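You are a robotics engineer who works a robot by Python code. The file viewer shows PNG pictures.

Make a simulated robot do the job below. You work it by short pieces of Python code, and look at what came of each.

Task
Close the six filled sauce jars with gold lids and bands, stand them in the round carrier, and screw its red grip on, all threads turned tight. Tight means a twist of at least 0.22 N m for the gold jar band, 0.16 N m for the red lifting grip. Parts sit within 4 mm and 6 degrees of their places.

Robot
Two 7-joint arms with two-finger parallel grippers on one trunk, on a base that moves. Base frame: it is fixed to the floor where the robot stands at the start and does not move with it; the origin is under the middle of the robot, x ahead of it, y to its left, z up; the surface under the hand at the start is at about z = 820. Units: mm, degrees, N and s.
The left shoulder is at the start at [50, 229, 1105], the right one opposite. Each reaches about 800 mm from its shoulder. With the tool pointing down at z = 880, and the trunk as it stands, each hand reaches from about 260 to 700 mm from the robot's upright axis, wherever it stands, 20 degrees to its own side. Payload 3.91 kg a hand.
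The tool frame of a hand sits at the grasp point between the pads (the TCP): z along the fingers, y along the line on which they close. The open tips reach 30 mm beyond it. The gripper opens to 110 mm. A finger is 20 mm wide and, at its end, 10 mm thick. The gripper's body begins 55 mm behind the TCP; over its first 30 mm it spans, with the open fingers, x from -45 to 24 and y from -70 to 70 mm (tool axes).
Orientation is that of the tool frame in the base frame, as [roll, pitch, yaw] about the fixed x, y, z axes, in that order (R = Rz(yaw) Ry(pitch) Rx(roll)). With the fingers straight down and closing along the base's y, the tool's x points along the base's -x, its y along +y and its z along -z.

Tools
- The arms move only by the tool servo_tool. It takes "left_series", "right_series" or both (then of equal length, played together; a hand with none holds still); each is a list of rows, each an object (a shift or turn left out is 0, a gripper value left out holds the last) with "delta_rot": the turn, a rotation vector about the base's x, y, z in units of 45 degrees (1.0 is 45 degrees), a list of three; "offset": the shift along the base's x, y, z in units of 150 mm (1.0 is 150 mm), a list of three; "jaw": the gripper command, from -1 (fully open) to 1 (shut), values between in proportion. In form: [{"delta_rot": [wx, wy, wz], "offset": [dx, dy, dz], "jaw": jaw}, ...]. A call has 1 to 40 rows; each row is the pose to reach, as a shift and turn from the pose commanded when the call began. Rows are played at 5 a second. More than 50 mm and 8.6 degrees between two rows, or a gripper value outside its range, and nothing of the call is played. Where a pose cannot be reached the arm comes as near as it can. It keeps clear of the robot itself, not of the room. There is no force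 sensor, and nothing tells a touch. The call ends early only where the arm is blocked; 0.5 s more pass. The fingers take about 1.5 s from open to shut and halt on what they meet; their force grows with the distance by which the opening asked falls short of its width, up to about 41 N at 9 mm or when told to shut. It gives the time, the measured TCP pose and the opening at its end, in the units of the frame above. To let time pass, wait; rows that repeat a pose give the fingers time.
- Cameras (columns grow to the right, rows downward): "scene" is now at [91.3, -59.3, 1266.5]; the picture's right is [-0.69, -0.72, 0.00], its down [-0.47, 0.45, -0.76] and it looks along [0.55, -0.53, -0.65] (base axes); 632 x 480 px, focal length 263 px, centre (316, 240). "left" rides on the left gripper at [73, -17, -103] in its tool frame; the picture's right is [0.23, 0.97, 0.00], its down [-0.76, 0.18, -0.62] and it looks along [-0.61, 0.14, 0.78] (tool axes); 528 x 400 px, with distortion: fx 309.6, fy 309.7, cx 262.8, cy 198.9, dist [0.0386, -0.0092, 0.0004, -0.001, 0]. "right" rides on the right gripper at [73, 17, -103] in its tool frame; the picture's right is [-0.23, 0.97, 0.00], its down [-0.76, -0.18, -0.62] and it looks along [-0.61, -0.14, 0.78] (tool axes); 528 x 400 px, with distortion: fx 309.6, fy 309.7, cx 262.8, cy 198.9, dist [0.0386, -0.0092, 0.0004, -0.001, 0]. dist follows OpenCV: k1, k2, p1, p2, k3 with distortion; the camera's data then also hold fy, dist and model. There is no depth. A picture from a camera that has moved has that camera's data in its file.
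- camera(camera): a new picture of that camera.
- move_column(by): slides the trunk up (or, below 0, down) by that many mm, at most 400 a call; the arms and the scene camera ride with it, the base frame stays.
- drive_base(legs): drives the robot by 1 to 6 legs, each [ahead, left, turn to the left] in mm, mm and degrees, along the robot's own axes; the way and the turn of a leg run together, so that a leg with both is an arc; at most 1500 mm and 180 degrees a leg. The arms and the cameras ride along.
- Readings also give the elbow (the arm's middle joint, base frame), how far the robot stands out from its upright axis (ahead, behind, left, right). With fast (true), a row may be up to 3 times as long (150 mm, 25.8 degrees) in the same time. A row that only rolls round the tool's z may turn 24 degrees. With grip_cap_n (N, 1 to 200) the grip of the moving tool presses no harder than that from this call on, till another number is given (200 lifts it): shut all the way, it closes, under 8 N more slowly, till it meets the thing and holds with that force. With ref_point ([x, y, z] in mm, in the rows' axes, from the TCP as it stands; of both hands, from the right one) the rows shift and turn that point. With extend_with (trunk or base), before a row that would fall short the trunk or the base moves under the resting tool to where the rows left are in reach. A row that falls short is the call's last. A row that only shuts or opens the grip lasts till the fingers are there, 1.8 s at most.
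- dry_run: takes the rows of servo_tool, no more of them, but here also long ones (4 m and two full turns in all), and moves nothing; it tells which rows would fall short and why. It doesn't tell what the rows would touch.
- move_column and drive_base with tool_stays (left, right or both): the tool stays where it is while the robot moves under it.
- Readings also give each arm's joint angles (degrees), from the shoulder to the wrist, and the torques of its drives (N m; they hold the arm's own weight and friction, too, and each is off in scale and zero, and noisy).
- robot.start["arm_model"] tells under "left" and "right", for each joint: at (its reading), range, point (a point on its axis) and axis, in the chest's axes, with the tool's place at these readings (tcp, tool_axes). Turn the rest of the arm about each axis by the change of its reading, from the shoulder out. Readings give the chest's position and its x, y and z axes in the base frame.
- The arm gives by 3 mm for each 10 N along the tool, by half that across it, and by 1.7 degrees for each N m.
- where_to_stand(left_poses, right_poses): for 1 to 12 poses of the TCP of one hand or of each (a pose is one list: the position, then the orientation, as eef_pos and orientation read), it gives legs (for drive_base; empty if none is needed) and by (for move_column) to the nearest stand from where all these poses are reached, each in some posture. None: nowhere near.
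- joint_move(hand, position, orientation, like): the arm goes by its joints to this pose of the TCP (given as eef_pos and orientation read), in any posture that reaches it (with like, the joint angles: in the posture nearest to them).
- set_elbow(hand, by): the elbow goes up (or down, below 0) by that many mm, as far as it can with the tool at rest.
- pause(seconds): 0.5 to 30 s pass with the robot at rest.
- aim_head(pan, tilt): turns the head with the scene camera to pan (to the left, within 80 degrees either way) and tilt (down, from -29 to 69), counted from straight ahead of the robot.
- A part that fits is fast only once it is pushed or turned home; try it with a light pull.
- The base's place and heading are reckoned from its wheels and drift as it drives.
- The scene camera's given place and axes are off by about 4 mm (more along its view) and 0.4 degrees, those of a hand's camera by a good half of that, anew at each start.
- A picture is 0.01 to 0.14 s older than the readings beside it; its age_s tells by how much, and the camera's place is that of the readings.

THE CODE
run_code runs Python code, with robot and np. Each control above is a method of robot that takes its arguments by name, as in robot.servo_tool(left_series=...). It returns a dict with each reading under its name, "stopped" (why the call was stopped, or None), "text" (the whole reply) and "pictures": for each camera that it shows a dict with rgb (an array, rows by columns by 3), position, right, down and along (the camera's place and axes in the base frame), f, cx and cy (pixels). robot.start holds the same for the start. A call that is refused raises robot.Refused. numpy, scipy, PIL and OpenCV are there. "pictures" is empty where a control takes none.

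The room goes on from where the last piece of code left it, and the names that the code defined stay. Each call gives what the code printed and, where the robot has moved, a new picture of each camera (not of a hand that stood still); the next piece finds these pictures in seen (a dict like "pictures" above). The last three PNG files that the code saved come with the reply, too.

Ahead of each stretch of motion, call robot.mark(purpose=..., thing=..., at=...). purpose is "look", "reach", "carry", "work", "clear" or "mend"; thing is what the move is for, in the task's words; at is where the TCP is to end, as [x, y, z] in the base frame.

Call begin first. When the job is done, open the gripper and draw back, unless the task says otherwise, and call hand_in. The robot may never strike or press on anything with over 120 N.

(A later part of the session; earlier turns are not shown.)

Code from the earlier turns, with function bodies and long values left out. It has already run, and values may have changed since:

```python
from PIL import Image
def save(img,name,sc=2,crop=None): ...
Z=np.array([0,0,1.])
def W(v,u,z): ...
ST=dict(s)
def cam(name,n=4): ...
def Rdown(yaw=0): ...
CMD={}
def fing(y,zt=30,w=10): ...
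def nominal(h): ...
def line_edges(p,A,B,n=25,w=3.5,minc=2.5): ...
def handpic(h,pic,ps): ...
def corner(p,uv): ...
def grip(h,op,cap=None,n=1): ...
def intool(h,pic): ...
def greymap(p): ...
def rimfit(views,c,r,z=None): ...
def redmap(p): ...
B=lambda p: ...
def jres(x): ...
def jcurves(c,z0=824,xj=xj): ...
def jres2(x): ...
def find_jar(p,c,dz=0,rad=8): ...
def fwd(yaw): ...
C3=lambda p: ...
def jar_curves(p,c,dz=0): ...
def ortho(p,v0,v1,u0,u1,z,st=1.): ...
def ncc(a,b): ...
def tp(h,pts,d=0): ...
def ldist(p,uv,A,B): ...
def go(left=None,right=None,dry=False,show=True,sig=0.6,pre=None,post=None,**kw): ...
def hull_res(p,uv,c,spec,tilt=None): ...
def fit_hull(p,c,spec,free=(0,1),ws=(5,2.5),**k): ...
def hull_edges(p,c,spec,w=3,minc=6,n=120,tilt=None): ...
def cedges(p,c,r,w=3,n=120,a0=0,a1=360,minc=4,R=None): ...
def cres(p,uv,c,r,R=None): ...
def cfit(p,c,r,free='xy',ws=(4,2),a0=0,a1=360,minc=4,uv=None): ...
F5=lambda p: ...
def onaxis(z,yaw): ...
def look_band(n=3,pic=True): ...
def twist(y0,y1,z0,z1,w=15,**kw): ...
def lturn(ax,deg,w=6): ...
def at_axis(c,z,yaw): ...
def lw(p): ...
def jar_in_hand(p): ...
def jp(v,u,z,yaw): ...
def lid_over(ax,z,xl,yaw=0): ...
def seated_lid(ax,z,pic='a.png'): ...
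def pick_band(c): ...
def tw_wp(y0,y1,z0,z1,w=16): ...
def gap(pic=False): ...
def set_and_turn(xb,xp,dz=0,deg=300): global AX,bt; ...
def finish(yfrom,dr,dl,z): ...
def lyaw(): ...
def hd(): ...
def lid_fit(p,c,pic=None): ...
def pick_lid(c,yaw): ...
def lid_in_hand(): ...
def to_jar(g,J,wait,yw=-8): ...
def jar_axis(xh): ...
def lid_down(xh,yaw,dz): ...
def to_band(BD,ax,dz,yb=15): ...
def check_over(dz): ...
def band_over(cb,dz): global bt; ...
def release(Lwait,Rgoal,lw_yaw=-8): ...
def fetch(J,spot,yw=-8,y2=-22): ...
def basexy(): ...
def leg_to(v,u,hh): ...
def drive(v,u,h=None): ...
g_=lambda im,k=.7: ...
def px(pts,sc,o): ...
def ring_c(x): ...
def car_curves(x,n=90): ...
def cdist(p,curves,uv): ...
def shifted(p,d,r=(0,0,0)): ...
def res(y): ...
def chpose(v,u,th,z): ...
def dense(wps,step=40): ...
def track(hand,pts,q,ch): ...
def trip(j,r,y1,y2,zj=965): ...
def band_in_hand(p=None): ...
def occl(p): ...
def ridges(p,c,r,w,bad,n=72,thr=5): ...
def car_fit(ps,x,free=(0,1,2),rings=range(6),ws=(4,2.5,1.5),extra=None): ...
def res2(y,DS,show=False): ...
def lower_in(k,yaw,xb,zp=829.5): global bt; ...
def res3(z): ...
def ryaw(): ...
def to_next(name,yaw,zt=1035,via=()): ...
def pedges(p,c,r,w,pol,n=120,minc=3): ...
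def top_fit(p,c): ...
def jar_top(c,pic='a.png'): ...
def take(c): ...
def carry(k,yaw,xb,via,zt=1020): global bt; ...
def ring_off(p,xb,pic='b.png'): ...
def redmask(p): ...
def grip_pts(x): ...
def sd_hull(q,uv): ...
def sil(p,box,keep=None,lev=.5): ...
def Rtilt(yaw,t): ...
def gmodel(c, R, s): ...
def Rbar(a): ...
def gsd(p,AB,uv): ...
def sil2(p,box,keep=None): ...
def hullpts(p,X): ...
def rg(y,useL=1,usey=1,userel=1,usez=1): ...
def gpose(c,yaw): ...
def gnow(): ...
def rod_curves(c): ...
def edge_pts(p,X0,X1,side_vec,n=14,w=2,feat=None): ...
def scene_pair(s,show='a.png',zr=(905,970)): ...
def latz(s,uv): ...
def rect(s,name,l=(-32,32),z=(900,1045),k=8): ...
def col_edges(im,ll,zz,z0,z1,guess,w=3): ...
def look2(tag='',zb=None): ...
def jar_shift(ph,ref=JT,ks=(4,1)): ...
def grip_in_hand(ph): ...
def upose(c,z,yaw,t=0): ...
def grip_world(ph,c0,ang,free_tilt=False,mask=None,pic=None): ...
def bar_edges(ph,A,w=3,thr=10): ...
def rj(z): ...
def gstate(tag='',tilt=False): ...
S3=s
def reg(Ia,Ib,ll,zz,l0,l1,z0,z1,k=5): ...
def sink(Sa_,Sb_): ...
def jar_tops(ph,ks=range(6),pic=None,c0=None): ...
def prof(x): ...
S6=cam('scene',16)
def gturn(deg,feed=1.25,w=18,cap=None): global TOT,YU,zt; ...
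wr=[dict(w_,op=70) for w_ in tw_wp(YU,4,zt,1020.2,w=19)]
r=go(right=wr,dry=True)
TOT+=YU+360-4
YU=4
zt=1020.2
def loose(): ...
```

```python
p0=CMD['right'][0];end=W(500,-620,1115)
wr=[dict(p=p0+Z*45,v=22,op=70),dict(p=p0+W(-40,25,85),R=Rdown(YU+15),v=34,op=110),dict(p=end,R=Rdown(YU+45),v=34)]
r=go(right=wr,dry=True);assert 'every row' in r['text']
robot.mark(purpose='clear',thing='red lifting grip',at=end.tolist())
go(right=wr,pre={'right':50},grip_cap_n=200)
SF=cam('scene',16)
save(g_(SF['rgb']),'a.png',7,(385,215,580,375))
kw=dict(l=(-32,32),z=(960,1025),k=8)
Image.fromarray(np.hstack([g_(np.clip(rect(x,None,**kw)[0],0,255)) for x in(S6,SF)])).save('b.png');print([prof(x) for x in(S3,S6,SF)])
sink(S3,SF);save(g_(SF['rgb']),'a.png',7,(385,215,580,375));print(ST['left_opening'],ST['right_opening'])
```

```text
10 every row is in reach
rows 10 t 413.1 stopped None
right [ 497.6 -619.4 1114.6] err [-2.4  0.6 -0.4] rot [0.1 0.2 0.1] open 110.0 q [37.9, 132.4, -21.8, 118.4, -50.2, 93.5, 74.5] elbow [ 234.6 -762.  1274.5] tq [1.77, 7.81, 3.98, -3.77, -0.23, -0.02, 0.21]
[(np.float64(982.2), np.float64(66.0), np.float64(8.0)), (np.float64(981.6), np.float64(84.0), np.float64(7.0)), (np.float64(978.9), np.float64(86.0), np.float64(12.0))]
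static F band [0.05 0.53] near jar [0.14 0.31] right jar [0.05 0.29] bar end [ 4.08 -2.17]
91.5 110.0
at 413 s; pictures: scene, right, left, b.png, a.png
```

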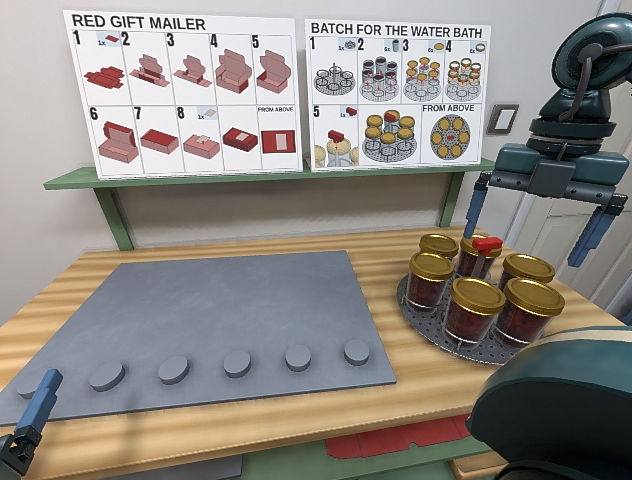

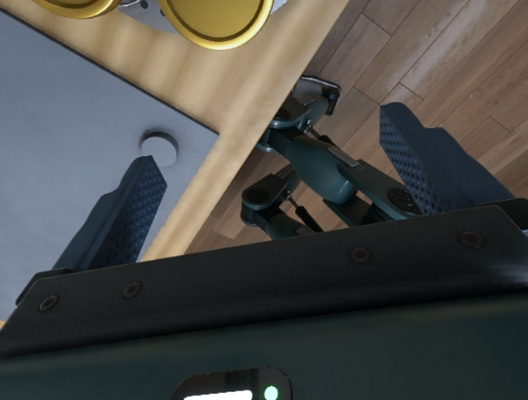

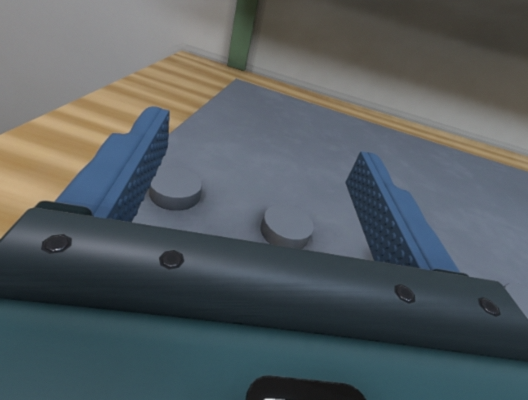

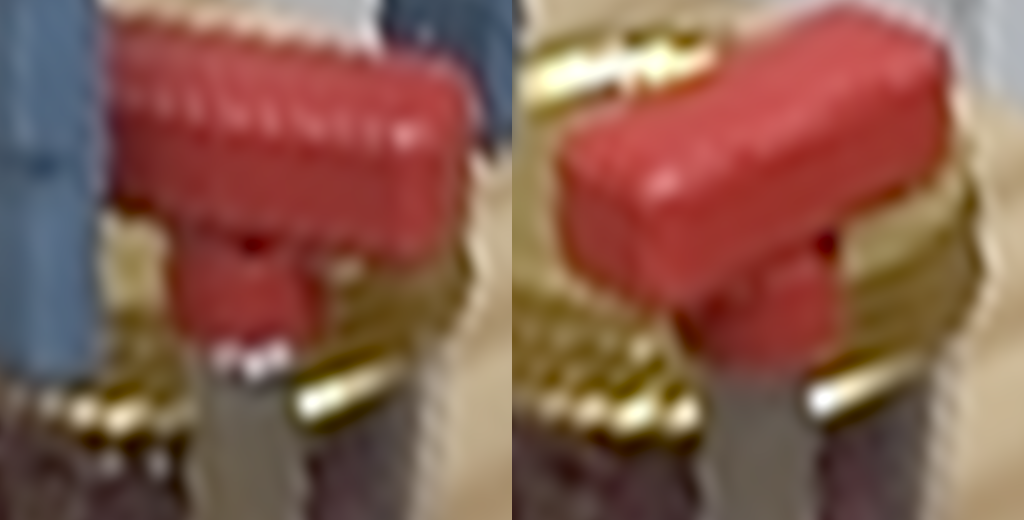

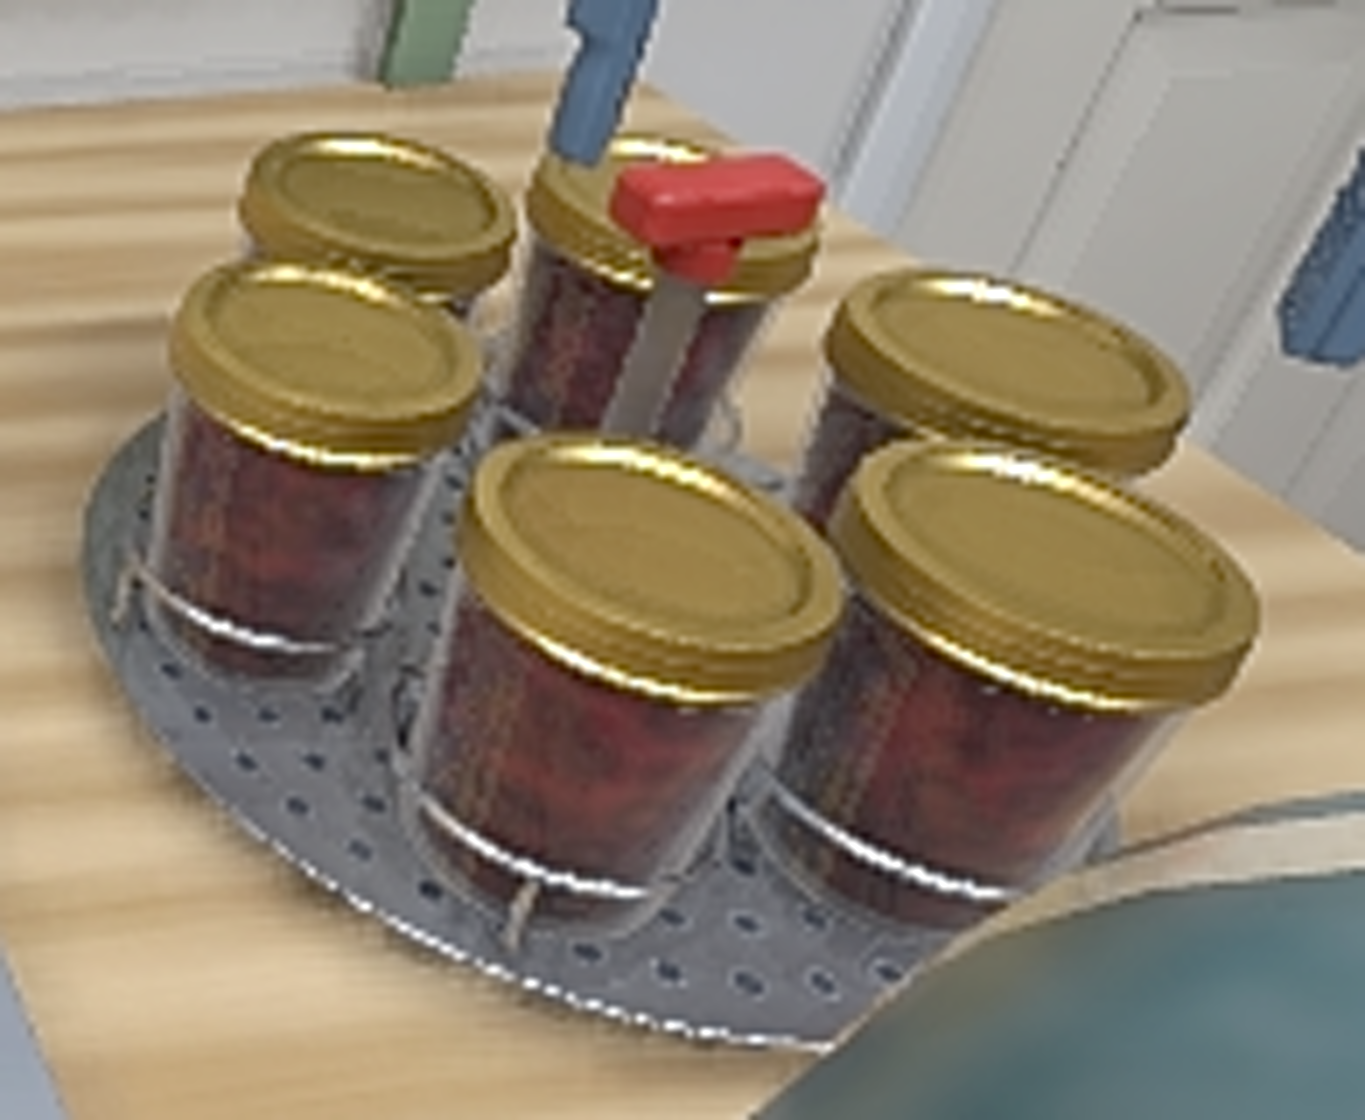

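Request:
hand_in()

```text
Handed in.
```

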